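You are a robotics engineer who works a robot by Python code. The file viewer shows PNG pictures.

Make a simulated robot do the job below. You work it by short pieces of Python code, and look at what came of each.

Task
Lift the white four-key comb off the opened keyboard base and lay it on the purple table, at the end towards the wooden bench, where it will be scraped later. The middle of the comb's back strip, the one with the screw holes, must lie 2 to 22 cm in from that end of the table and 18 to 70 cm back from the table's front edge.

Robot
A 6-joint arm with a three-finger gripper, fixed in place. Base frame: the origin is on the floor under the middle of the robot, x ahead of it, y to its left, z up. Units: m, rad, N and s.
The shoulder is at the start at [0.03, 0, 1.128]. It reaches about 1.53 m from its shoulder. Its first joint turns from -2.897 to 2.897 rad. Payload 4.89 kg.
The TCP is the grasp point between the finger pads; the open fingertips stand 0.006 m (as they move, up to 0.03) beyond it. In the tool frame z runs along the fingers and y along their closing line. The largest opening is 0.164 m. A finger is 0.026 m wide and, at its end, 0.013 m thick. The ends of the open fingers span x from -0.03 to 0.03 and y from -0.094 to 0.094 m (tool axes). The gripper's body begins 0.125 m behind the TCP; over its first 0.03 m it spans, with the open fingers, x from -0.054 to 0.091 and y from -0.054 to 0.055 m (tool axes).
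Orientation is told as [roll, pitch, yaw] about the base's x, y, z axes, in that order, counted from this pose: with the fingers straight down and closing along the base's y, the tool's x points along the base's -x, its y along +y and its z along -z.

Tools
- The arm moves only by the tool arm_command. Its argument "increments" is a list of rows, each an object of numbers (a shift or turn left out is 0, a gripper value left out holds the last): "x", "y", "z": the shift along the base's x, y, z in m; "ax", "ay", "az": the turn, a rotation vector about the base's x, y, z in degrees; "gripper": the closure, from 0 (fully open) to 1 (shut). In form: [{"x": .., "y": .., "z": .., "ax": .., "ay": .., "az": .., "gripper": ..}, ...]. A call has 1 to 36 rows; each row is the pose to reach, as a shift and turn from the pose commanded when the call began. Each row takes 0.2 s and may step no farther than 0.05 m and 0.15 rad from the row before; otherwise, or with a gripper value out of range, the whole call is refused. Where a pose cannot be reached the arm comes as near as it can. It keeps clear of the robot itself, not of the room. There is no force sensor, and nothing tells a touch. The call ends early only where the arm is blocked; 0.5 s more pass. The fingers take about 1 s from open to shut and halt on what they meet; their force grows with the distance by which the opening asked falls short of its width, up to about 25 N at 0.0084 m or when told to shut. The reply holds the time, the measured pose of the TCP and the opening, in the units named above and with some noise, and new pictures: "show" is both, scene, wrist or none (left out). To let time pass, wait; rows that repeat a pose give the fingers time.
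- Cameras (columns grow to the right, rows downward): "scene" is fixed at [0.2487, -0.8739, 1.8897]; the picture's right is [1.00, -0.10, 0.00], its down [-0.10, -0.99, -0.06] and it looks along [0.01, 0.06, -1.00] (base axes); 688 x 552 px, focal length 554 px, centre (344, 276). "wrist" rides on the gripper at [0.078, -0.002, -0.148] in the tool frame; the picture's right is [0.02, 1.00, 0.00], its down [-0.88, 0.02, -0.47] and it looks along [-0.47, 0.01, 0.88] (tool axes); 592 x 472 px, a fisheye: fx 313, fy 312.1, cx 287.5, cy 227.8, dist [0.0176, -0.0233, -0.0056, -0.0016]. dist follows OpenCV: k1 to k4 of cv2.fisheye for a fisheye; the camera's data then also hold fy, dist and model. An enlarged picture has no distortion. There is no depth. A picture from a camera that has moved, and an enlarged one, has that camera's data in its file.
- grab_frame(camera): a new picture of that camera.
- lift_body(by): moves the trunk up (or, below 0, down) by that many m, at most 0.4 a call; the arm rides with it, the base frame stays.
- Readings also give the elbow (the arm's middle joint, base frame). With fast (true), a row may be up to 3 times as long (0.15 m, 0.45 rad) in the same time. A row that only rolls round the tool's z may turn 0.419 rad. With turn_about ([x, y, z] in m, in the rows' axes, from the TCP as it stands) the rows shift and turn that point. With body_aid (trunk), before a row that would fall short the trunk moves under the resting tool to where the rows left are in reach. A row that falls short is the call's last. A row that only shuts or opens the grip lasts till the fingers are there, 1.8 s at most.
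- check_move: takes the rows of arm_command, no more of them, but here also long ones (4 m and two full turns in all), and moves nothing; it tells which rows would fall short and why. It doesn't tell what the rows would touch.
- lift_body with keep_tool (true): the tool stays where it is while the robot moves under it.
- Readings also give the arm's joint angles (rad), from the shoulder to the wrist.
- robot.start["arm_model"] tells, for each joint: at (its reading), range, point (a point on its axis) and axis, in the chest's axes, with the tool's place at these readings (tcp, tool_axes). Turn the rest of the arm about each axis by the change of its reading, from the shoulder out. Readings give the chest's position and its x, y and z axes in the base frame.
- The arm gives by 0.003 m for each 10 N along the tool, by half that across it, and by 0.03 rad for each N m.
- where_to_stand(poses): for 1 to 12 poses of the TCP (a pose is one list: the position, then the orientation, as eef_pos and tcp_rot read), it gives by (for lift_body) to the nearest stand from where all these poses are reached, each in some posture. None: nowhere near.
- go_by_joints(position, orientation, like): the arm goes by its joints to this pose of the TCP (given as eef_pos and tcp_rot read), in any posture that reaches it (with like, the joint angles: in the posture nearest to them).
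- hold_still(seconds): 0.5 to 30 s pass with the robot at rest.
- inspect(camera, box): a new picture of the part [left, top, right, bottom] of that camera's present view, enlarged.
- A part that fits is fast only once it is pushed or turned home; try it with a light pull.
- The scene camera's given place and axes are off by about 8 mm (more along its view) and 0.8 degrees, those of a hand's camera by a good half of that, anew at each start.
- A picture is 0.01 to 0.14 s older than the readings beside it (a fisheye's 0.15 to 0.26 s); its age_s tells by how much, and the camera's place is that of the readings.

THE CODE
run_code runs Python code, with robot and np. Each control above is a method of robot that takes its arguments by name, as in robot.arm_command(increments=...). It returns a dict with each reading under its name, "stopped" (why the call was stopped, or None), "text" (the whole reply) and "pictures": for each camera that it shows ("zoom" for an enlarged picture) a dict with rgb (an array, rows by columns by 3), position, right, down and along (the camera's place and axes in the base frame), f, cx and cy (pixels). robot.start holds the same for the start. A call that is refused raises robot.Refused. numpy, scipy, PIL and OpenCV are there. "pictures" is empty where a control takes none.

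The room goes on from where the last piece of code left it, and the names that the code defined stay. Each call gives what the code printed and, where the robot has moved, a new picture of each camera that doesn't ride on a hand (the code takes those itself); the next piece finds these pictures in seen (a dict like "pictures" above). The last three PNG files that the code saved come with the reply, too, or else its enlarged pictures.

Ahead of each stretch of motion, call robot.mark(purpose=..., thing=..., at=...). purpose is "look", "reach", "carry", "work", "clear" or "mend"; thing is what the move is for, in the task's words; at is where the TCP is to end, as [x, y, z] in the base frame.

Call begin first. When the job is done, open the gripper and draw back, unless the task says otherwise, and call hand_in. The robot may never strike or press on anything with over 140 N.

Request:
begin()

```text
The code runs in /workdir/runs/start0.
time_s: 0.0
eef_pos: [0.4577, -0.4467, 0.9566]
tcp_rot: [0.001, 0.0, 0.0]
width: 0.1637
joint angles: [0.806, 0.323, 0.0, 2.492, 0.0, 1.571, -0.806]
elbow: [0.1632, -0.1357, 1.6923]
trunk travel left (down, up): [-0.175, 0.215]
chest position: [0.001, -0.0001, 1.1283]
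chest axes: [[1.0, -0.0004, 0.0], [0.0004, 1.0, 0.0], [0.0, 0.0, 1.0]]
at 0 s; pictures: scene
```

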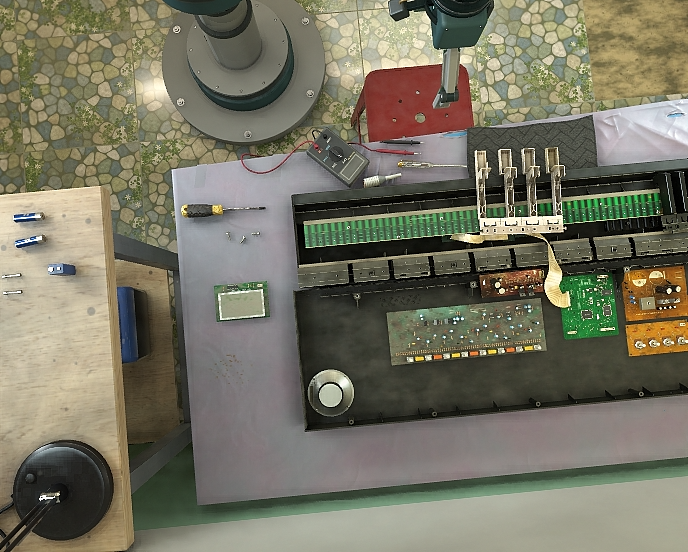

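```python
print(robot.start.keys())
for k,v in robot.start.items():
    if k!='pictures': print(k, v)
p=robot.start['pictures']
for k in p:
    print(k,{a:b for a,b in p[k].items() if a!='rgb'})
r1=robot.inspect(camera='scene',box=[450,130,590,260])
print(r1['text'])
print({a:b for a,b in r1['pictures']['zoom'].items() if a!='rgb'})
r2=robot.inspect(camera='scene',box=[160,140,400,340])
r3=robot.inspect(camera='scene',box=[150,300,400,520])
```

```text
dict_keys(['stopped', 'text', 'time_s', 'eef_pos', 'tcp_rot', 'width', 'joint angles', 'elbow', 'trunk travel left (down, up)', 'chest position', 'chest axes', 'pictures', 'arm_model'])
stopped None
text time_s: 0.0
eef_pos: [0.4577, -0.4467, 0.9566]
tcp_rot: [0.001, 0.0, 0.0]
width: 0.1637
joint angles: [0.806, 0.323, 0.0, 2.492, 0.0, 1.571, -0.806]
elbow: [0.1632, -0.1357, 1.6923]
trunk travel left (down, up): [-0.175, 0.215]
chest position: [0.001, -0.0001, 1.1283]
chest axes: [[1.0, -0.0004, 0.0], [0.0004, 1.0, 0.0], [0.0, 0.0, 1.0]]
time_s 0.0
eef_pos [0.4577, -0.4467, 0.9566]
tcp_rot [0.001, 0.0, 0.0]
width 0.1637
joint angles [0.806, 0.323, 0.0, 2.492, 0.0, 1.571, -0.806]
elbow [0.1632, -0.1357, 1.6923]
trunk travel left (down, up) [-0.175, 0.215]
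chest position [0.001, -0.0001, 1.1283]
chest axes [[1.0, -0.0004, 0.0], [0.0004, 1.0, 0.0], [0.0, 0.0, 1.0]]
arm_model {'at': [0.80652, 0.32219, 0.0, 2.4925, -0.00017, 1.5708, -0.80617], 'range': [[-2.86234, 2.86234], [-0.90757, 1.46608], [0.0, 0.0], [0.48869, 2.9147], [-2.86234, 2.86234], [-2.00713, 2.00713], [-3.00197, 3.00197]], 'point': [[0.03, 0.0, -0.178], [0.03, 0.0, 0.0], [0.069, -0.0407, 0.1687], [0.1599, -0.1355, 0.5623], [0.3888, -0.3743, 0.1263], [0.458, -0.4465, 0.1263], [0.458, -0.4465, 0.0613]], 'axis': [[0.0, 0.0, -1.0], [0.0, 0.0, 0.0], [0.0, 0.0, 0.0], [0.0, 0.0, 0.0], [0.692, -0.7219, 0.0], [0.7219, 0.692, -0.0001], [-0.0001, -0.0001, -1.0]], 'slides': [False, False, False, False, False, False, False], 'tcp': [0.458, -0.4465, -0.1707], 'tool_axes': [[-1.0, 0.0004, 0.0001], [0.0004, 1.0, -0.0001], [-0.0001, -0.0001, -1.0]]}
scene {'position': array([ 0.2487, -0.8739,  1.8897]), 'right': array([ 0.9953, -0.0964,  0.    ]), 'down': array([-0.0962, -0.9934, -0.0626]), 'along': array([ 0.006 ,  0.0623, -0.998 ]), 'f': 554.0, 'cx': 344.0, 'cy': 276.0, 'age_s': 0.08}
wrist {'position': array([ 0.3785, -0.4495,  1.1048]), 'right': array([-0.0217,  0.9998, -0.0016]), 'down': array([0.8809, 0.0198, 0.4729]), 'along': array([ 0.4728,  0.0089, -0.8811]), 'f': 313.0, 'cx': 287.5, 'cy': 227.8, 'fy': 312.1, 'dist': array([ 0.0176, -0.0233, -0.0056, -0.0016]), 'model': 'fisheye', 'age_s': 0.197}
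4.25 times; it has an f, cx and cy of its own
{'position': array([ 0.2487, -0.8739,  1.8897]), 'right': array([ 0.9953, -0.0964,  0.    ]), 'down': array([-0.0962, -0.9934, -0.0626]), 'along': array([ 0.006 ,  0.0623, -0.998 ]), 'f': 2352.4, 'cx': -403.3, 'cy': 619.9, 'age_s': 0.08}
at 0 s; pictures: 002_zoom.png, 003_zoom.png, 004_zoom.png
```

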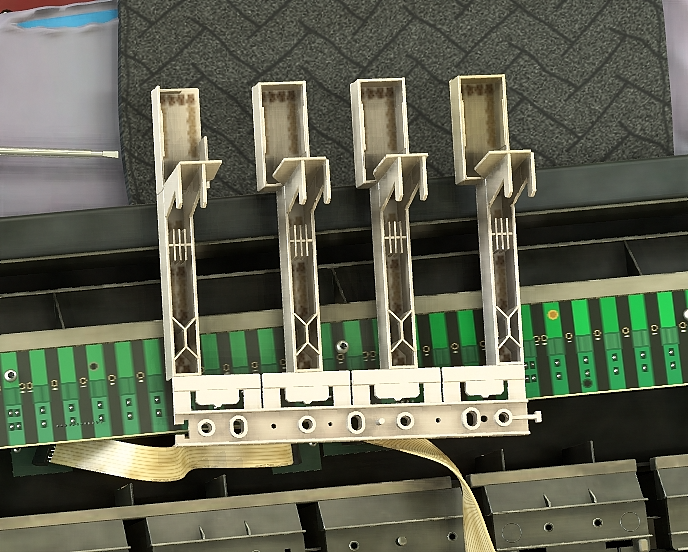

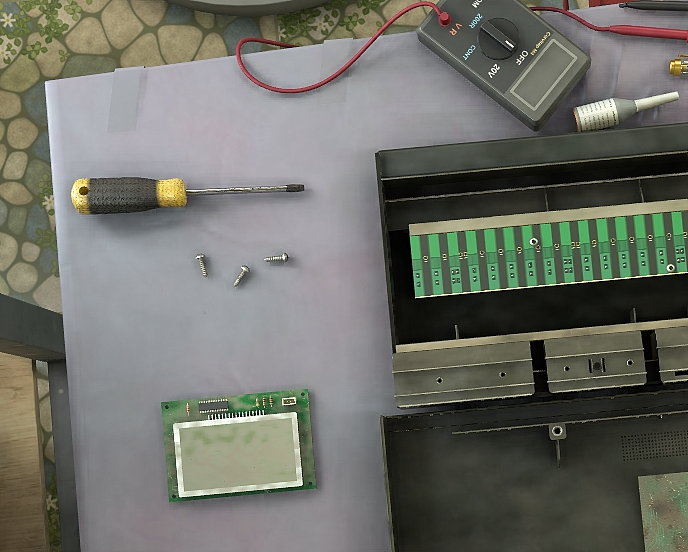

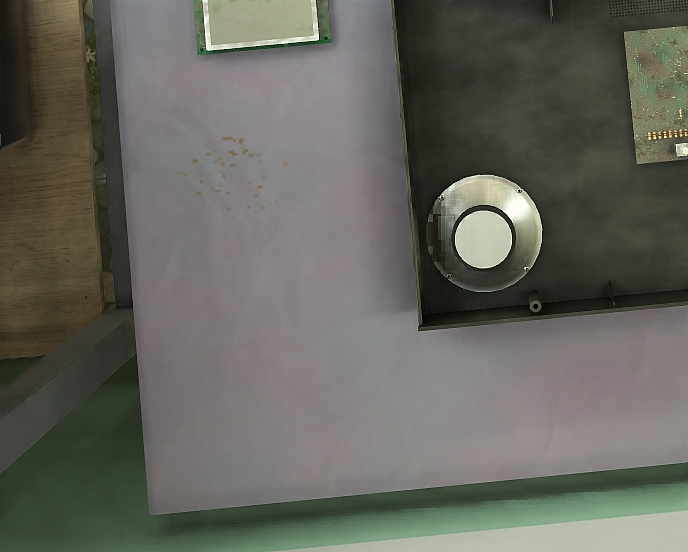

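```python
from PIL import Image
import cv2
w0=robot.grab_frame(camera='wrist')
print(w0['text'])
W0=w0['pictures']['wrist']
Image.fromarray(W0['rgb']).resize((1184,944),Image.LANCZOS).save('w0.png')
Z1=robot.inspect(camera='scene',box=[465,140,575,245])['pictures']['zoom']
Image.fromarray(Z1['rgb']).save('z1.png')
print(Z1['rgb'].shape)
```

```text
taken
(552, 688, 3)
at 0 s; pictures: w0.png, z1.png
```

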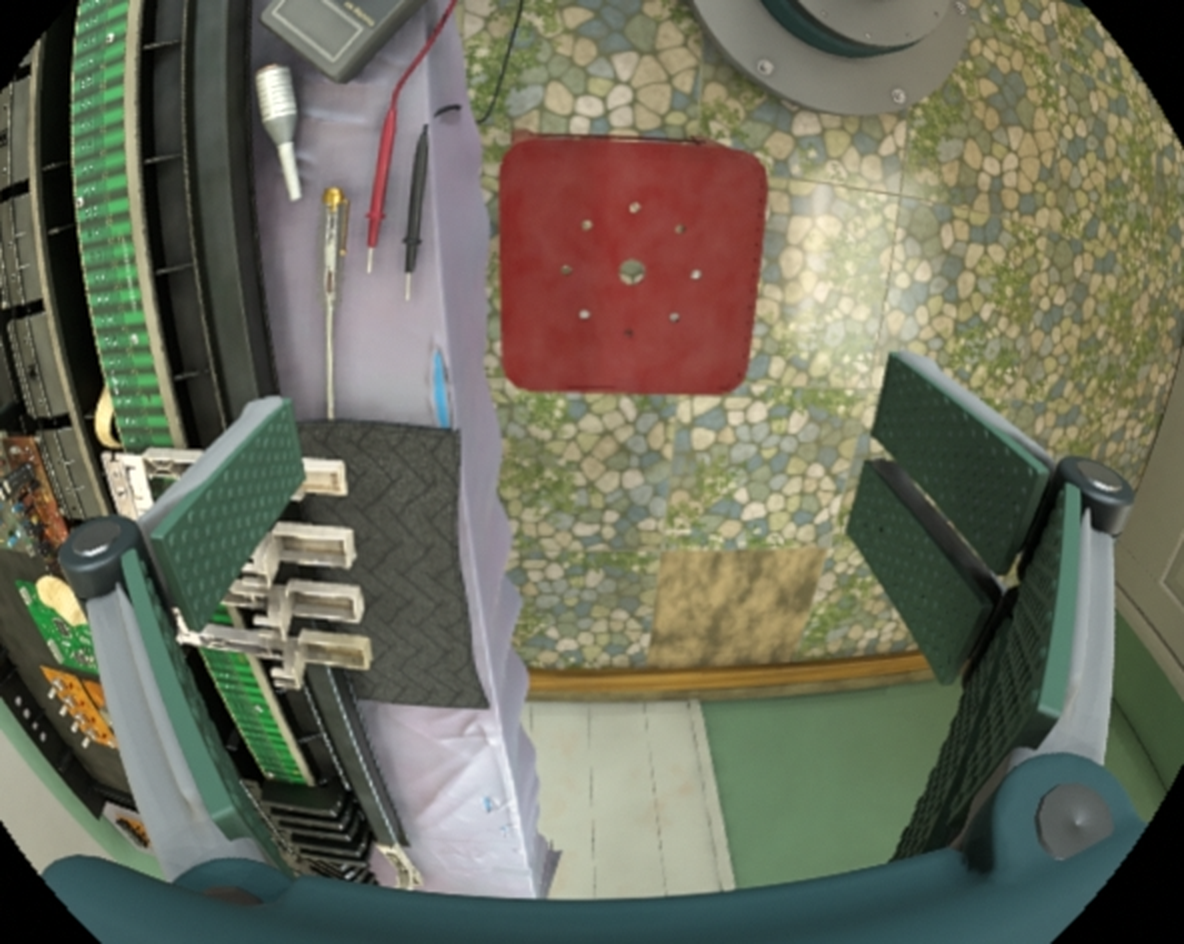

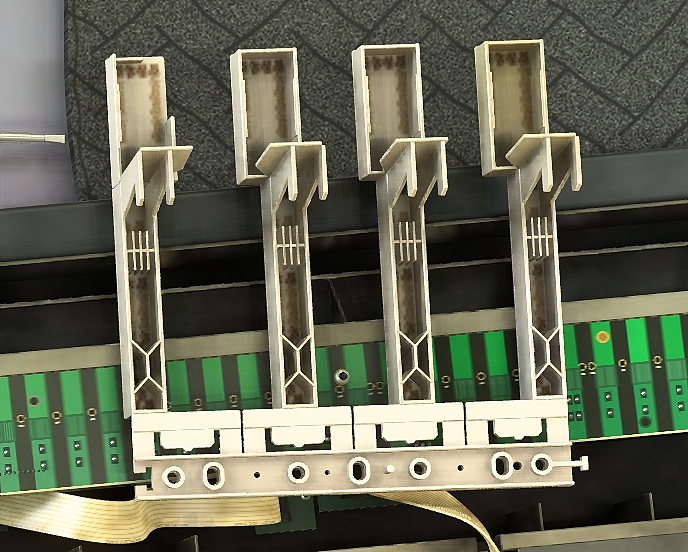

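```python
def ray(P,u,v):
    x=(u-P['cx'])/P['f']; y=(v-P['cy'])/P.get('fy',P['f'])
    if P.get('model')=='fisheye':
        pt=cv2.fisheye.undistortPoints(np.array([[[x,y]]],float),np.eye(3),np.array(P['dist'],float))[0,0]
        x,y=pt
    d=np.array(P['right'])*x+np.array(P['down'])*y+np.array(P['along'])
    return np.array(P['position'],float),d/np.linalg.norm(d)
def onz(P,u,v,z):
    o,d=ray(P,u,v); return o+d*(z-o[2])/d[2]
def tri(*obs):
    A=np.zeros((3,3));b=np.zeros(3);R=[]
    for P,u,v in obs:
        o,d=ray(P,u,v);M=np.eye(3)-np.outer(d,d);A+=M;b+=M@o;R.append((o,M))
    X=np.linalg.solve(A,b)
    return X,[float(np.linalg.norm(M@(X-o))) for o,M in R]
def proj(P,X):
    q=np.array(X,float)-P['position'];x,y,z=q@P['right'],q@P['down'],q@P['along']
    if P.get('model')=='fisheye':
        r=np.hypot(x,y);th=np.arctan2(r,z);k=P['dist'];td=th*(1+k[0]*th**2+k[1]*th**4+k[2]*th**6+k[3]*th**8)
        return np.array([P['cx']+P['f']*td*x/r,P['cy']+P['fy']*td*y/r])
    return np.array([P['cx']+P['f']*x/z,P['cy']+P.get('fy',P['f'])*y/z])
np.set_printoptions(precision=4,suppress=True)
S0=robot.start['pictures']['scene']
WZ=robot.inspect(camera='wrist',box=[40,200,260,370])['pictures']['zoom']
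print({a:b for a,b in WZ.items() if a!='rgb'})
Image.fromarray(WZ['rgb']).resize((WZ['rgb'].shape[1]*2,WZ['rgb'].shape[0]*2),Image.LANCZOS).save('wz.png')
Image.fromarray(Z1['rgb']).resize((Z1['rgb'].shape[1]*2,Z1['rgb'].shape[0]*2),Image.LANCZOS).save('z1.png')
```

```text
{'position': array([ 0.3785, -0.4495,  1.1048]), 'right': array([-0.0217,  0.9998, -0.0016]), 'down': array([0.8809, 0.0198, 0.4729]), 'along': array([ 0.4728,  0.0089, -0.8811]), 'f': 566.8, 'cx': 641.9, 'cy': 143.2, 'age_s': 0.197}
at 0 s; pictures: wz.png, z1.png
```

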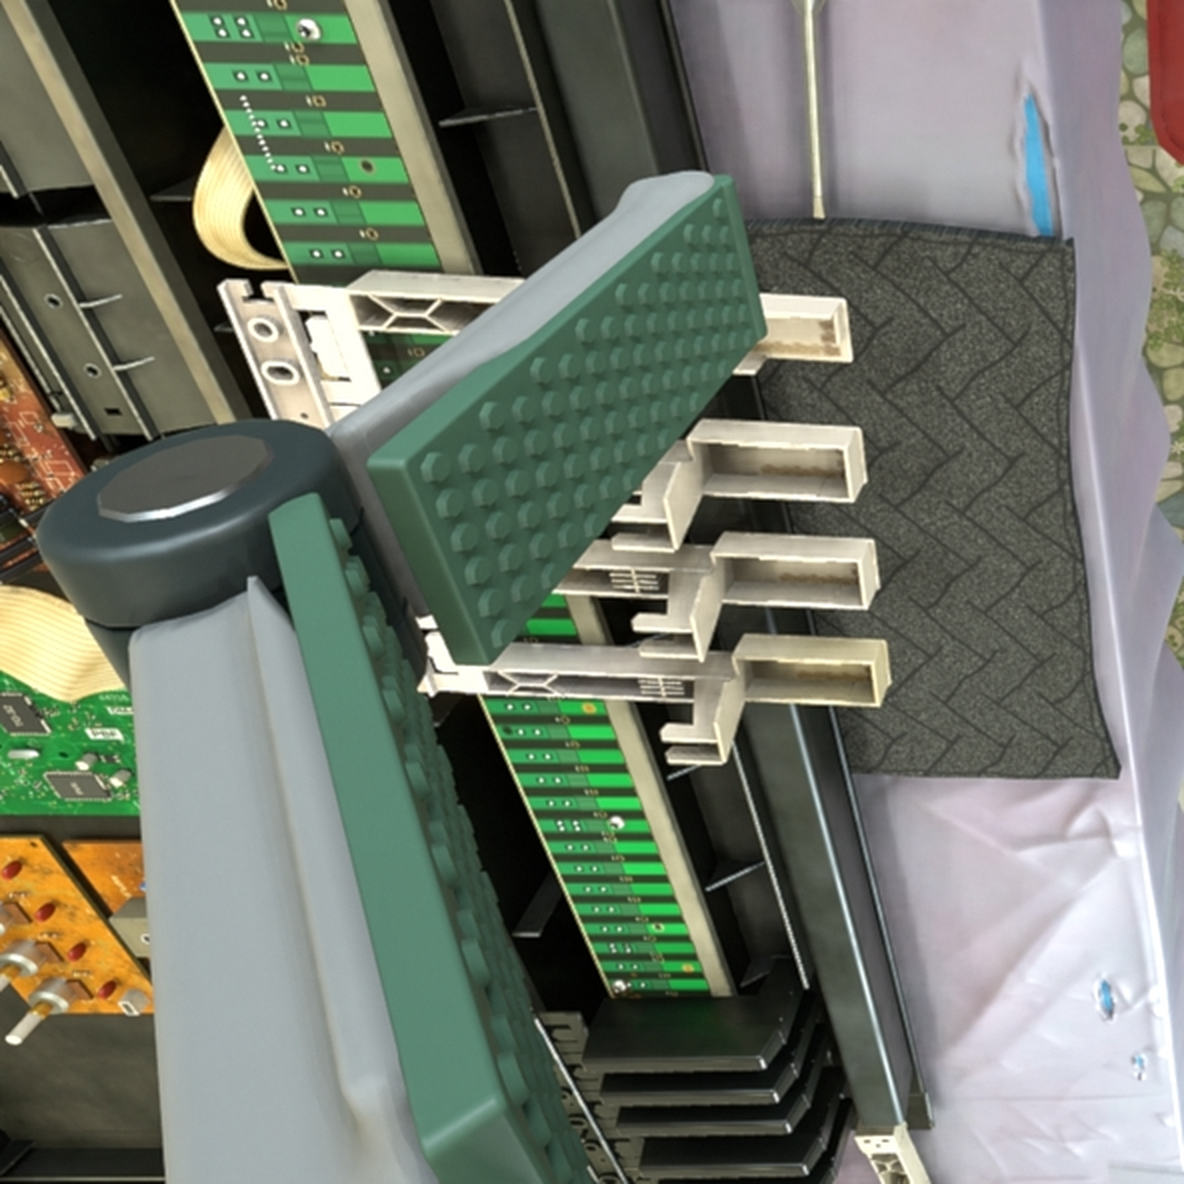

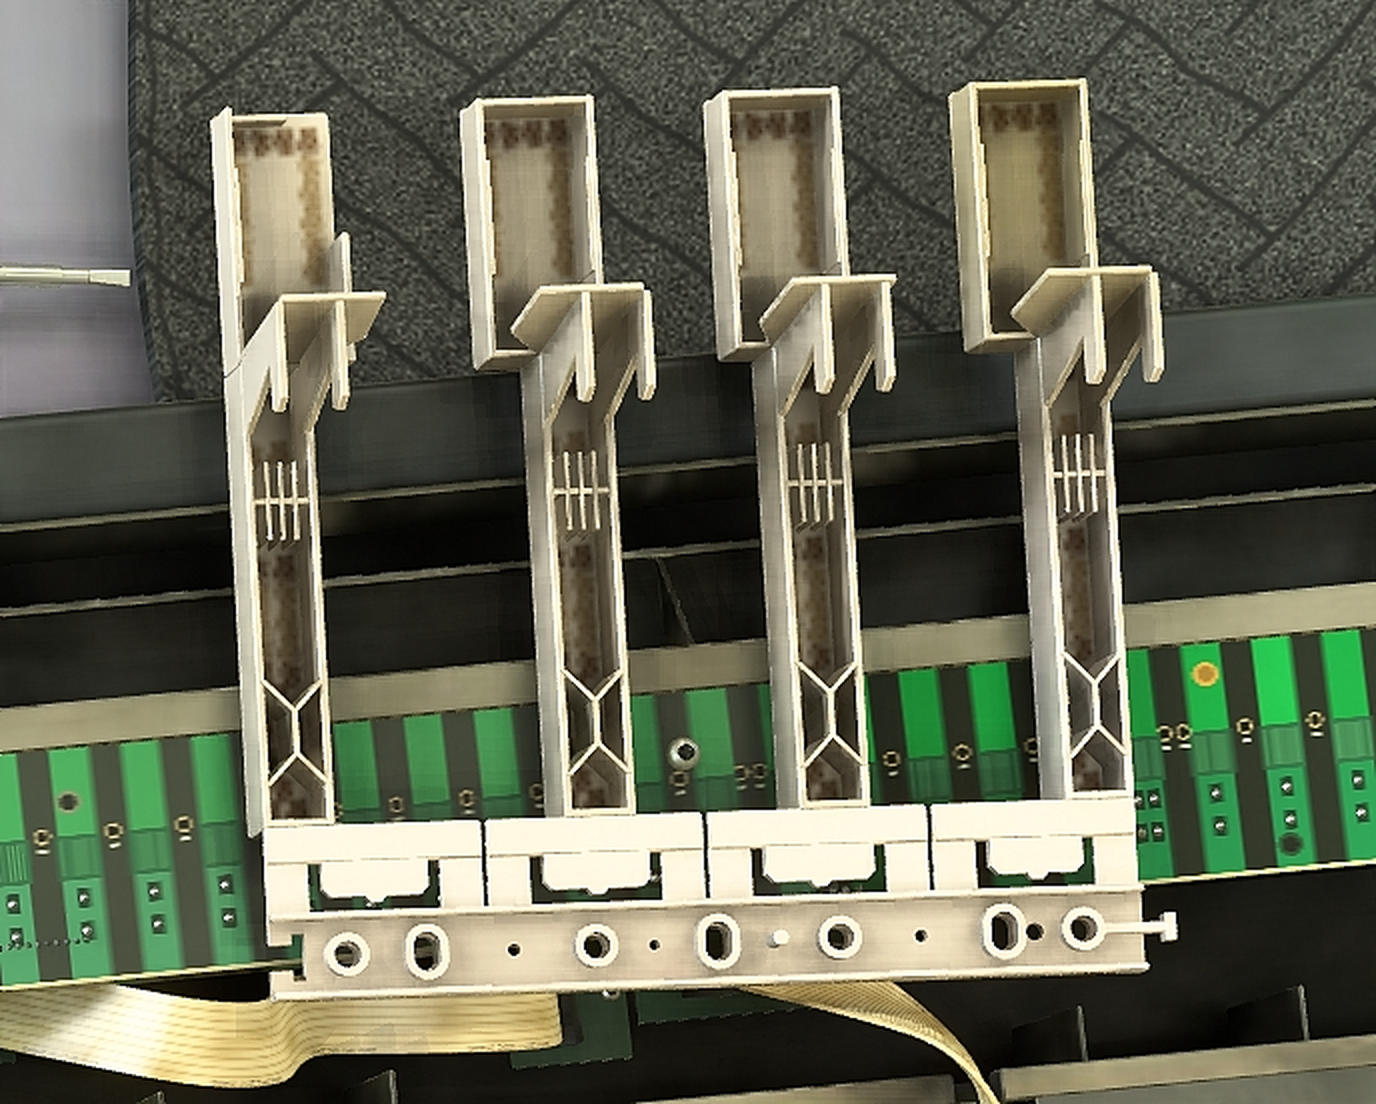

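```python
def t2(w,s): return tri((WZ,w[0]/2,w[1]/2),(Z1,s[0]/2,s[1]/2))
pairs={'hole1':((262,328),(346,953)),'hole2':((279,371),(427,951)),
'k2a':((843,448),(476,101)),'k2b':((852,500),(592,97)),'k3a':((861,562),(722,93)),'k3b':((868,608),(836,89)),
'k4a':((873,667),(970,85)),'k4b':((882,704),(1084,80)),'orange':((588,708),(1205,673)),'brown':((367,165),(68,801)),
'hook4':((724,762),(1152,270)),'hook4e':((670,757),(1156,378)),'k4bot':((886,640),(950,95)),'k2bot':((860,428),(461,108)),
'X1':((412,315),(297,730)),'X4':((535,685),(1096,715)),'grid4':((660,688),(1079,473)),'grid3':((635,580),(815,482)),'sd':((819,215),(130,277)),
'corner':((221,284),(275,997))}
for k,(w,s) in pairs.items(): print(k,*t2(w,s))
# table features with the full pictures
print('redprobe',tri((W0,370/2,272/2),(S0,420,154)))
print('blackprobe',tri((W0,408/2,298/2),(S0,424,142)))
print('tester cap',tri((W0,334/2,195/2),(S0,401,163.5)))
print('mat corner',tri((W0,459/2,430/2),(S0,467.5,129)))
print('mat corner2',tri((W0,488/2,707/2),(S0,592,115)))
print('stool hole',tri((W0,632/2,271/2),(S0,420,118)))
```

```text
hole1 [ 0.5466 -0.7444  0.8194] [0.0050766584671051935, 0.005076658467105084]
hole2 [ 0.5615 -0.7454  0.8195] [0.005008933640540538, 0.005008933640540426]
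k2a [ 0.5894 -0.5852  0.8153] [0.0047927948248382745, 0.004792794824838178]
k2b [ 0.6112 -0.5862  0.8142] [0.004532502495858131, 0.004532502495857988]
k3a [ 0.6358 -0.5873  0.8151] [0.0052632572221316, 0.0052632572221317795]
k3b [ 0.6571 -0.5885  0.8144] [0.005067047810686498, 0.005067047810686355]
k4a [ 0.6817 -0.5901  0.8169] [0.00572869525315151, 0.005728695253151365]
k4b [ 0.7037 -0.5908  0.8142] [0.005208563225632911, 0.005208563225632892]
orange [ 0.7169 -0.7039  0.8062] [0.005568285876938712, 0.005568285876938709]
brown [ 0.5019 -0.7093  0.8032] [0.004715919168365926, 0.004715919168365925]
hook4 [ 0.7003 -0.6345  0.8425] [0.005339266369739443, 0.005339266369739563]
hook4e [ 0.7    -0.6537  0.8404] [0.0058991754481302, 0.00589917544813038]
k4bot [ 0.6821 -0.589   0.8047] [0.0050440316877995274, 0.005044031687799602]
k2bot [ 0.5897 -0.5835  0.8043] [0.004624337199299423, 0.004624337199299591]
X1 [ 0.5428 -0.7016  0.8168] [0.005010667900608774, 0.0050106679006089155]
X4 [ 0.6924 -0.7109  0.8165] [0.006671824200877614, 0.006671824200877684]
grid4 [ 0.6929 -0.666   0.8178] [0.005464504242285039, 0.005464504242284815]
grid3 [ 0.6442 -0.6632  0.8162] [0.005192606359812112, 0.005192606359812151]
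sd [ 0.5338 -0.601   0.7636] [0.0042353970492113695, 0.004235397049211374]
corner [ 0.5329 -0.7514  0.8183] [0.005039147549046654, 0.005039147549046477]
redprobe (array([ 0.4418, -0.5658,  0.7594]), [0.00503644282592821, 0.00503644282592817])
blackprobe (array([ 0.4539, -0.5426,  0.7662]), [0.007398117706502054, 0.007398117706502389])
tester cap (array([ 0.3978, -0.5833,  0.7621]), [0.0026664910532992335, 0.0026664910532992396])
mat corner (array([ 0.5452, -0.5203,  0.7558]), [0.003907991969658261, 0.003907991969658194])
mat corner2 (array([ 0.8019, -0.5172,  0.7648]), [0.0037267549011431537, 0.00372675490114292])
stool hole (array([ 0.5005, -0.3895,  0.4633]), [0.004349887546794001, 0.004349887546793971])
at 0 s; pictures: none, as the robot has not moved
```

```python
zt=0.757
for n,uv in dict(FL=(172,169),BL=(197,504),Fr=(350,147),Br=(688,461),lcdBL=(216,321),lcdBR=(270,317),lidBL=(305,432),lidFL=(294,292),crumb=(230,370)).items():
    print(n,onz(S0,*uv,zt))
for n,uv in dict(s2=(592,640),s3=(824,630),s1=(287,650),s4=(1088,622),stripmid=(708,940),s2a=(566,808),s2b=(632,806),s3a=(802,802),s3b=(866,800),s2c=(554,440),s2d=(606,438),s3c=(787,430),s3d=(841,428),h2=(640,286),h3=(880,278)).items():
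    print(n,onz(Z1,uv[0]/2,uv[1]/2,0.817))
for n,uv in dict(grid3=(635,580),grid4=(660,688),X1=(412,315),X4=(535,685)).items():
    print('w',n,onz(WZ,uv[0]/2,uv[1]/2,0.817))
print(robot.check_move(increments=[dict(x=0.162,y=-0.235,z=-0.03,az=-93),dict(x=0.162,y=-0.235,z=-0.125,az=-93),dict(x=0.162,y=-0.235,z=-0.03,az=-93),dict(x=-0.41,y=-0.53,z=-0.03,az=-90),dict(x=-0.41,y=-0.53,z=-0.175,az=-90)])['text'])
```

```text
FL [-0.0781 -0.5475  0.757 ]
BL [-0.0807 -1.229   0.757 ]
Fr [ 0.2938 -0.5369  0.757 ]
Br [ 0.9067 -1.24    0.757 ]
lcdBL [-0.013  -0.8695  0.757 ]
lcdBR [ 0.0972 -0.872   0.757 ]
lidBL [ 0.147  -1.1088  0.757 ]
lidFL [ 0.1506 -0.826   0.757 ]
crumb [ 0.0071 -0.9709  0.757 ]
s2 [ 0.5944 -0.6918  0.817 ]
s3 [ 0.6376 -0.6941  0.817 ]
s1 [ 0.5377 -0.6882  0.817 ]
s4 [ 0.6866 -0.6973  0.817 ]
stripmid [ 0.6093 -0.7497  0.817 ]
s2a [ 0.5859 -0.7227  0.817 ]
s2b [ 0.5982 -0.7235  0.817 ]
s3a [ 0.6297 -0.7258  0.817 ]
s3b [ 0.6416 -0.7265  0.817 ]
s2c [ 0.5916 -0.6537  0.817 ]
s2d [ 0.6013 -0.6542  0.817 ]
s3c [ 0.6351 -0.656   0.817 ]
s3d [ 0.6452 -0.6566  0.817 ]
h2 [ 0.611  -0.6262  0.817 ]
h3 [ 0.6558 -0.6291  0.817 ]
w grid3 [ 0.6495 -0.6615  0.817 ]
w grid4 [ 0.7003 -0.6652  0.817 ]
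w X1 [ 0.5482 -0.7013  0.817 ]
w X4 [ 0.6998 -0.7094  0.817 ]
every row is in reach
at 0 s; pictures: scene
```

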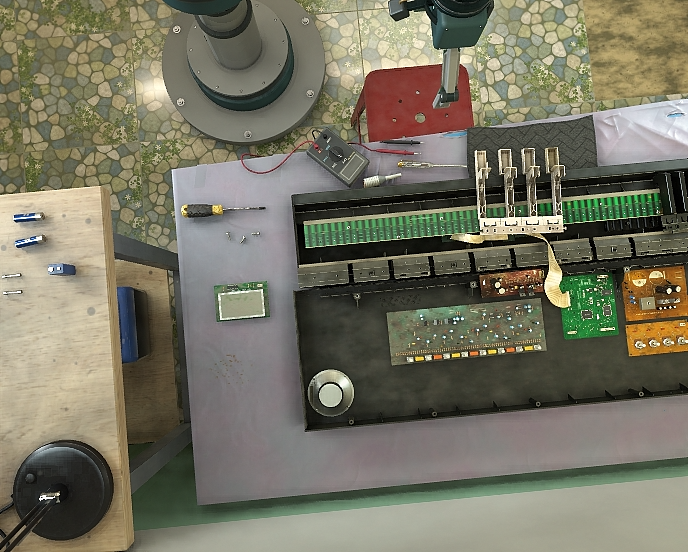

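```python
from scipy.spatial.transform import Rotation as Rot
cmd=np.array([0.4577,-0.4467,0.9566]); cyaw=0.0
def ease(t): return t*t*(3-2*t)
def go(target,yaw,n,g0=None,g1=None,show='both'):
    global cmd,cyaw
    d=np.array(target)-cmd; rows=[]
    for i in range(1,n+1):
        s=ease(i/n)
        r=dict(x=float(d[0]*s),y=float(d[1]*s),z=float(d[2]*s),az=float((yaw-cyaw)*s))
        if g1 is not None: r['gripper']=float(g0+(g1-g0)*min(1,1.3*i/n))
        rows.append(r)
    r=robot.arm_command(increments=rows,show=show)
    cmd=np.array(target,float);cyaw=yaw
    print(r['text']);return r
def save(P,name,k=2):
    Image.fromarray(P['rgb']).resize((P['rgb'].shape[1]*k,P['rgb'].shape[0]*k),Image.LANCZOS).save(name)
tg=[0.625,-0.68,0.915]
robot.mark(purpose='reach',thing='white four-key comb',at=[0.625,-0.68,0.837])
r=go(tg,-93.3,17,0,0.52,show='none')
W1=robot.grab_frame(camera='wrist')['pictures']['wrist']
print({a:b for a,b in W1.items() if a!='rgb'})
save(W1,'w1.png')
```

```text
time_s: 3.9
eef_pos: [0.6262, -0.6797, 0.9156]
tcp_rot: [0.0, 0.002, -1.626]
width: 0.0789
joint angles: [0.852, 0.724, 0.0, 2.288, 0.0, 1.574, 0.775]
elbow: [0.2858, -0.2973, 1.5729]
joints allow a turn about the tool's z of: [2.094, -3.665]
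trunk travel left (down, up): [-0.175, 0.215]
chest position: [0.001, 0.0, 1.1283]
chest axes: [[1.0, 0.0, 0.0], [0.0, 1.0, -0.0001], [0.0, 0.0001, 1.0]]
{'position': array([ 0.6273, -0.6044,  1.0632]), 'right': array([ 0.9994, -0.0365, -0.002 ]), 'down': array([-0.0313, -0.8818,  0.4705]), 'along': array([-0.019 , -0.4701, -0.8824]), 'f': 313.0, 'cx': 287.5, 'cy': 227.8, 'fy': 312.1, 'dist': array([ 0.0176, -0.0233, -0.0056, -0.0016]), 'model': 'fisheye', 'age_s': 0.192}
at 4 s; pictures: scene, w1.png
```

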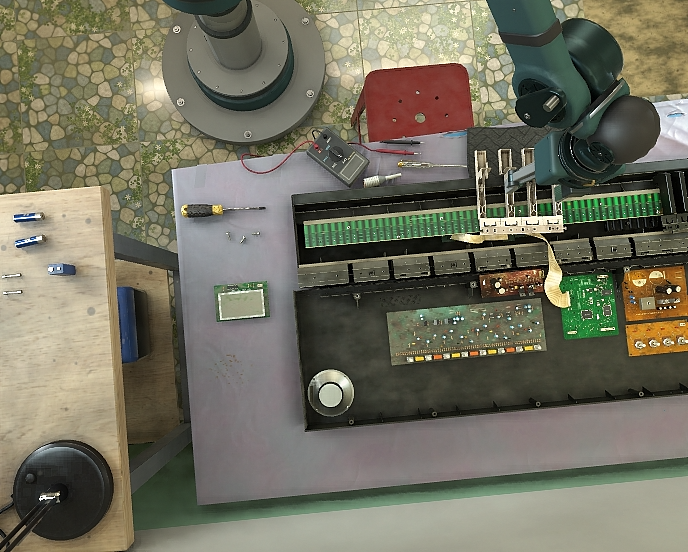

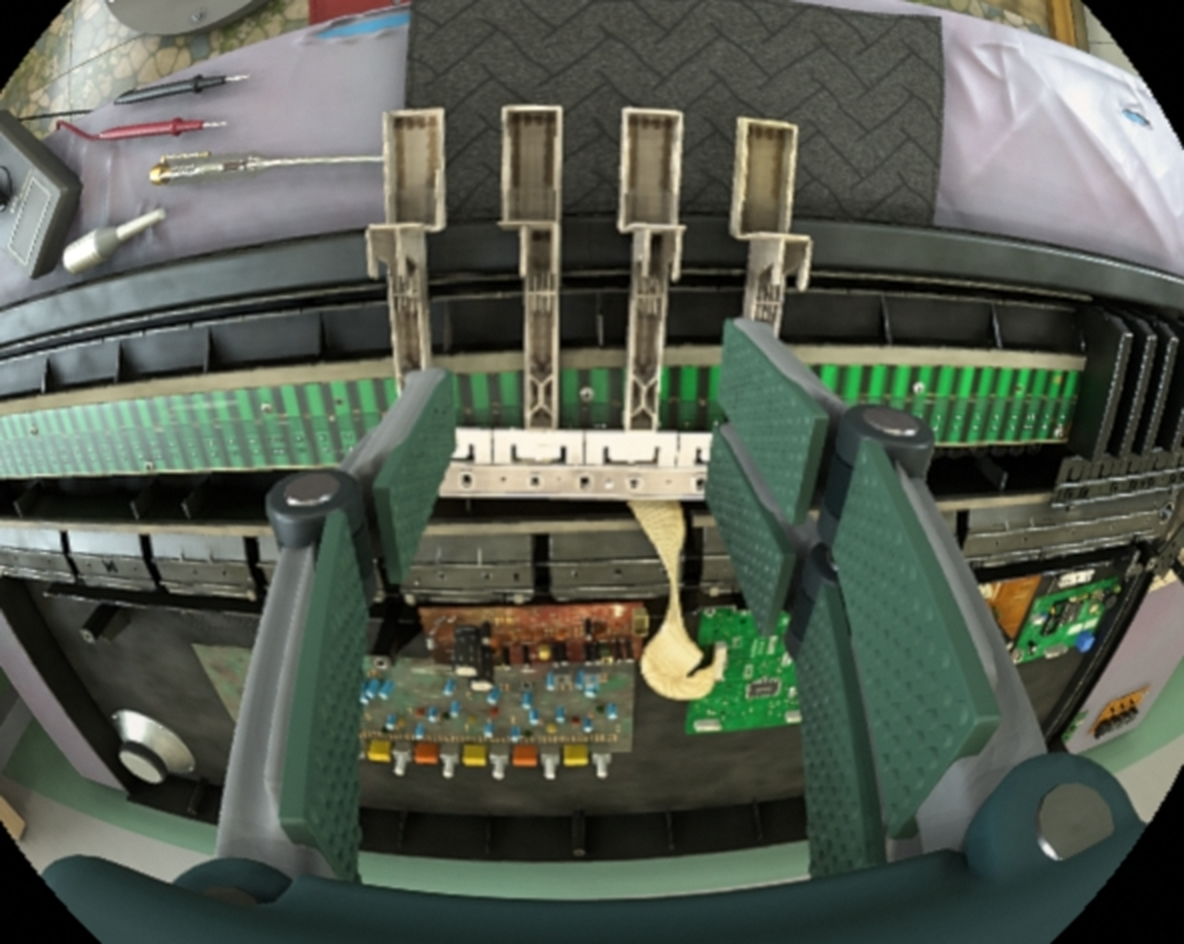

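```python
R1=r
WZ1=robot.inspect(camera='wrist',box=[170,40,420,330])['pictures']['zoom']
print({a:b for a,b in WZ1.items() if a!='rgb'})
save(WZ1,'wz1.png')
WZ1b=robot.inspect(camera='wrist',box=[205,130,385,260])['pictures']['zoom']
save(WZ1b,'wz1b.png')
SZ1=robot.inspect(camera='scene',box=[465,130,605,245])['pictures']['zoom']
save(SZ1,'sz1.png')
```

```text
{'position': array([ 0.6273, -0.6044,  1.0632]), 'right': array([ 0.9994, -0.0365, -0.002 ]), 'down': array([-0.0313, -0.8818,  0.4705]), 'along': array([-0.019 , -0.4701, -0.8824]), 'f': 538.2, 'cx': 277.8, 'cy': 397.2, 'age_s': 0.192}
at 4 s; pictures: wz1.png, wz1b.png, sz1.png
```

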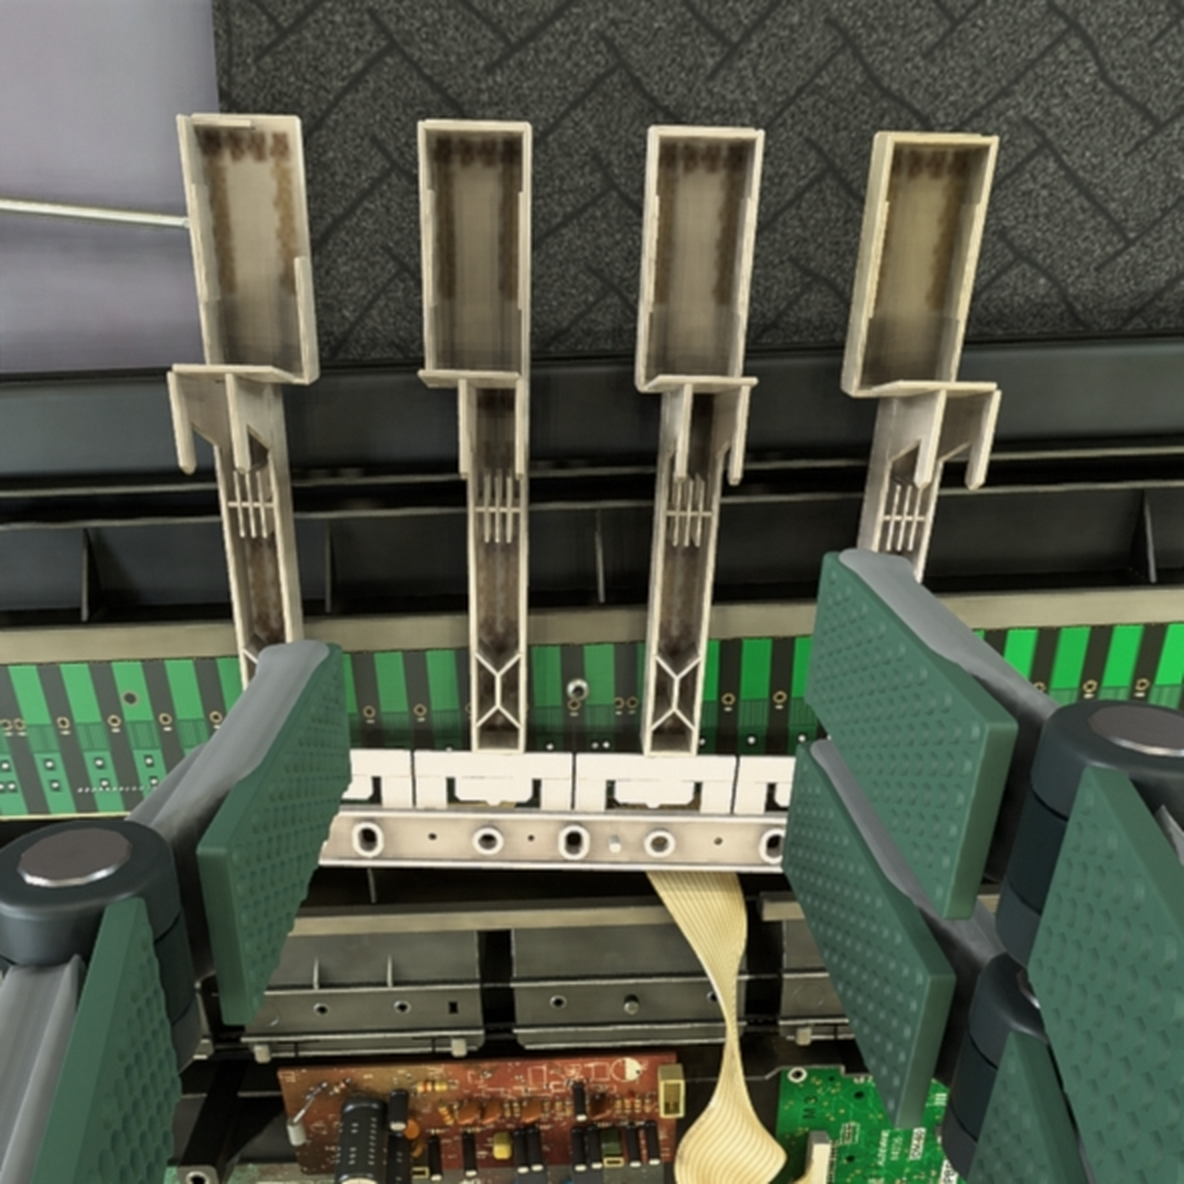

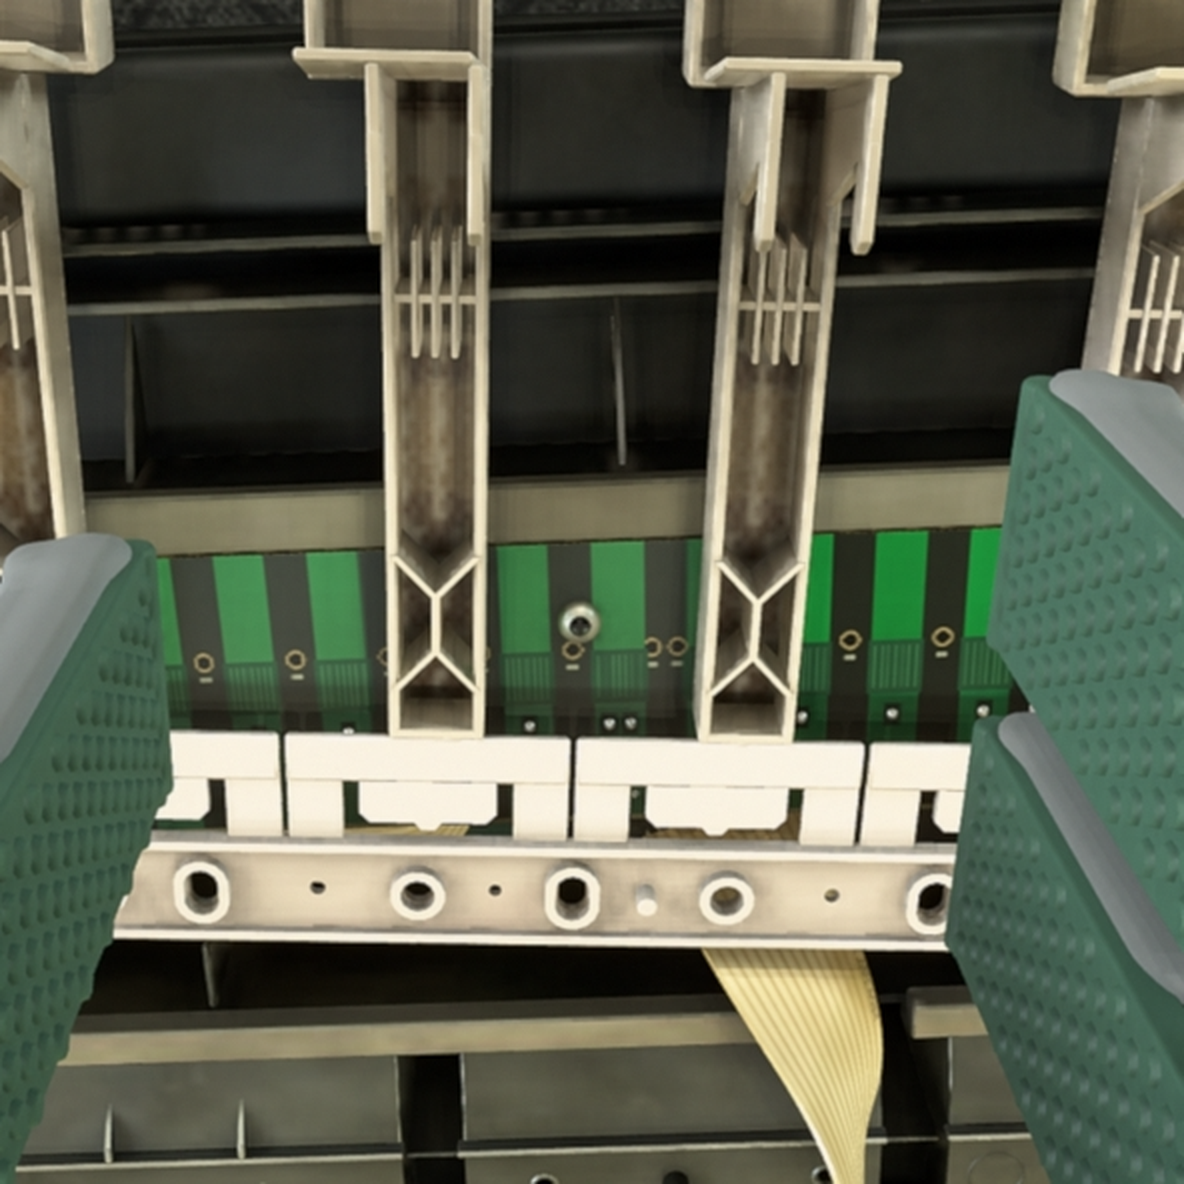

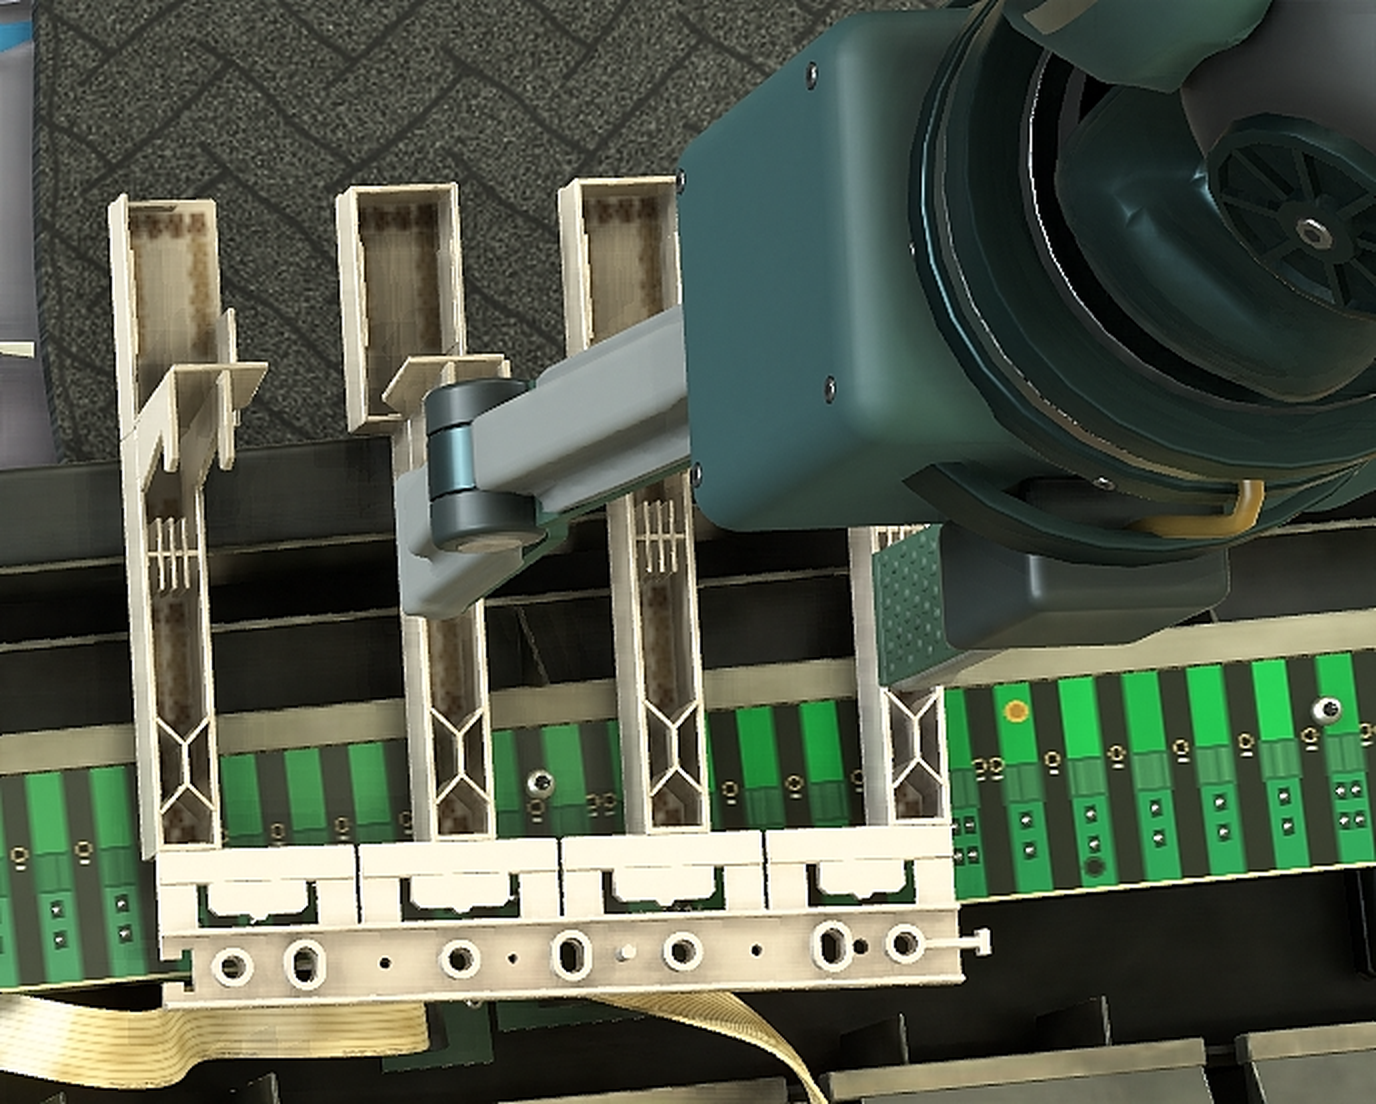

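```python
from scipy.optimize import least_squares
def toolR(rpy): return Rot.from_euler('xyz',rpy).as_matrix()@np.diag([-1,1,-1.])
T0=(np.array(robot.start['eef_pos']),toolR(robot.start['tcp_rot']))
T1=(np.array(R1['eef_pos']),toolR(R1['tcp_rot']))
def h(P,u,v,T=None): return (P,u/2,v/2,T)
A=lambda u,v:h(WZ,u,v,T0); B=lambda u,v:h(WZ1,u,v,T1); C=lambda u,v:h(Z1,u,v); Bb=lambda u,v:h(WZ1b,u,v,T1)
F0=lambda u,v:h(W0,u,v,T0); F1=lambda u,v:h(W1,u,v,T1)
pts={
'hole2':[A(279,371),B(368,838),C(427,951)],
'brown':[A(367,165),B(130,697),C(68,801)],
'grid3':[A(635,580),B(689,514),C(815,482)],
'grid4':[A(660,688),B(903,519),C(1079,473)],
'grid2':[B(497,510),C(581,491)],
'grid1':[B(252,504),C(281,501)],
'k2b':[A(852,500),B(528,124),C(592,97)],
'k3b':[A(868,608),B(762,131),C(836,89)],
'k4b':[A(882,704),B(997,138),C(1084,80)],
'k4a':[A(873,667),B(889,134),C(970,85)],
'hook4e':[A(670,757),B(975,484),C(1156,378)],
'hook3e':[A(641,652),B(736,481),C(885,386)],
'hole3':[B(487,840),C(597,946)],
'hole4':[B(574,842),C(717,941)],
'hole5':[B(659,843),C(839,937)],
'screw':[B(577,689),C(683,752)],
'X2':[Bb(437,625),C(596,725)],
'X3':[Bb(755,630),C(830,712)],
'screwL':[A(308,29),F1(267,408)],
'screwR':[A(617,822),F1(919,387),h(SZ1,1326,709)],
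'pcbcorner':[A(621,988),F1(1059,432)],
'red':[F0(370,272),F1(226,124),(S0,420,154,None)],
'black':[F0(408,298),F1(248,77)],
'cap':[F0(333,197),F1(158,173),(S0,401,163.5,None)],
'matc':[A(1119,777),F1(941,17),(S0,592,115,None)],
'nozzle':[F0(296,197),F1(163,214)],
}
def corr(P,T,pw,ps):
    Q=dict(P)
    if T is None:
        dR=Rot.from_rotvec(ps[3:]).as_matrix(); Q['position']=P['position']+ps[:3]
    else:
        dR=Rot.from_rotvec(T[1]@pw[3:]).as_matrix(); Q['position']=P['position']+T[1]@pw[:3]
    for k in('right','down','along'): Q[k]=dR@P[k]
    return Q
names=list(pts); X0=np.array([tri(*[o[:3] for o in pts[n]])[0] for n in names])
w1=R1['width']/2; w0_=0.1637/2
# fingertip pad corners: (x,y) in tool, obs, which extension
tips=[((0.013,-w1),B(343,650),0),((-0.013,-w1),B(351,778),0),((0.030,w1),B(826,553),0),((0.004,w1),B(808,697),0),((-0.004,w1),B(799,743),0),((-0.030,w1),B(783,870),0),
((0.013,-w0_),A(730,178),1),((-0.013,-w0_),A(766,335),1),((0.030,w0_),F0(890,353),1),((0.004,w0_),F0(871,432),1),((-0.004,w0_),F0(864,461),1),((-0.030,w0_),F0(847,530),1)]
def res(p,verbose=False):
    pw,ps,ext=p[:6],p[6:12],p[12:14];X=p[14:].reshape(-1,3);out=[]
    for n,x in zip(names,X):
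        for P,u,v,T in pts[n]:
            e=(proj(corr(P,T,pw,ps),x)-[u,v])/P['f']/(0.002 if T is not None else (0.0006 if P['f']>1000 else 0.002))
            out+=list(e)
            if verbose and np.abs(e).max()>1.5: print('res',n,e)
    for (x,y),(P,u,v,T),k in tips:
        e=(proj(corr(P,T,pw,ps),T[0]+T[1]@[x,y,ext[k]])-[u,v])/P['f']/0.006
        out+=list(e)
        if verbose: print('tip',x,y,e)
    out+=list(pw[:3]/0.003)+list(pw[3:]/0.006)+list(ps[:3]/[0.006,0.006,0.012])+list(ps[3:]/0.01)+[(ext[1]-0.006)/0.001]
    return np.array(out)
sol=least_squares(res,np.r_[np.zeros(12),0.028,0.006,X0.ravel()],loss='soft_l1',x_scale=0.01)
res(sol.x,True)
pw,ps=sol.x[:6],sol.x[6:12];print(pw,ps,sol.x[12:14])
PX=dict(zip(names,sol.x[14:].reshape(-1,3)))
for n in names: print(n,PX[n])
```

```text
tip 0.013 -0.03945 [-1.1398 -1.4588]
tip -0.013 -0.03945 [-0.4556  0.6345]
tip 0.03 0.03945 [ 0.9131 -1.6591]
tip 0.004 0.03945 [ 0.4928 -0.1653]
tip -0.004 0.03945 [ 0.9851 -0.6028]
tip -0.03 0.03945 [ 0.7718 -0.3087]
tip 0.013 -0.08185 [0.6098 0.6431]
tip -0.013 -0.08185 [0.5972 0.5239]
tip 0.03 0.08185 [-1.2141  0.1003]
tip 0.004 0.08185 [-1.0006  1.4998]
tip -0.004 0.08185 [-0.6949  0.1978]
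tip -0.03 0.08185 [-1.2809  1.0132]
[-0.0016 -0.0026  0.0033 -0.0098  0.0016  0.0058] [-0.0021 -0.0016  0.0209 -0.0048 -0.005  -0.0025] [0.0228 0.0058]
hole2 [ 0.5696 -0.7508  0.8083]
brown [ 0.5083 -0.7131  0.7929]
grid3 [ 0.6555 -0.6677  0.8048]
grid4 [ 0.7059 -0.671   0.8058]
grid2 [ 0.6103 -0.6649  0.8053]
grid1 [ 0.553  -0.6611  0.8044]
k2b [ 0.6218 -0.5882  0.8033]
k3b [ 0.6694 -0.5912  0.8027]
k4b [ 0.718  -0.5942  0.8018]
k4a [ 0.6949 -0.593   0.8048]
hook4e [ 0.713  -0.6584  0.8291]
hook3e [ 0.6621 -0.6553  0.83  ]
hole3 [ 0.602  -0.7528  0.8081]
hole4 [ 0.6252 -0.7543  0.8082]
hole5 [ 0.6484 -0.7558  0.8082]
screw [ 0.6277 -0.7155  0.7943]
X2 [ 0.6077 -0.7103  0.8057]
X3 [ 0.6524 -0.7125  0.8071]
screwL [ 0.468  -0.7135  0.7941]
screwR [ 0.7967 -0.7161  0.7933]
pcbcorner [ 0.9108 -0.7444  0.7935]
red [ 0.448  -0.567   0.7504]
black [ 0.4643 -0.5447  0.7517]
cap [ 0.4022 -0.5842  0.7553]
matc [ 0.8235 -0.5174  0.7497]
nozzle [ 0.4001 -0.6081  0.753 ]
at 4 s; pictures: none, as the robot has not moved
```

```python
robot.mark(purpose='reach',thing='white four-key comb',at=[0.6315,-0.683,0.824])
R2=go([0.6305,-0.683,0.848],-93.7,5,show='none')
WZ2=robot.inspect(camera='wrist',box=[160,40,420,300])['pictures']['zoom']
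save(WZ2,'wz2.png')
W2=robot.grab_frame(camera='wrist')['pictures']['wrist'];save(W2,'w2.png')
SZ2=robot.inspect(camera='scene',box=[465,140,575,245])['pictures']['zoom']
save(SZ2,'sz2.png')
```

```text
time_s: 5.3
eef_pos: [0.6302, -0.6838, 0.8478]
tcp_rot: [-0.001, 0.001, -1.634]
width: 0.0789
joint angles: [0.848, 0.81, 0.0, 2.37, 0.0, 1.573, 0.787]
elbow: [0.3145, -0.3233, 1.5382]
joints allow a turn about the tool's z of: [2.094, -3.665]
trunk travel left (down, up): [-0.175, 0.215]
chest position: [0.001, -0.0001, 1.1283]
chest axes: [[1.0, 0.0, 0.0], [0.0, 1.0, 0.0], [0.0, 0.0, 1.0]]
at 5 s; pictures: scene, wz2.png, w2.png, sz2.png
```

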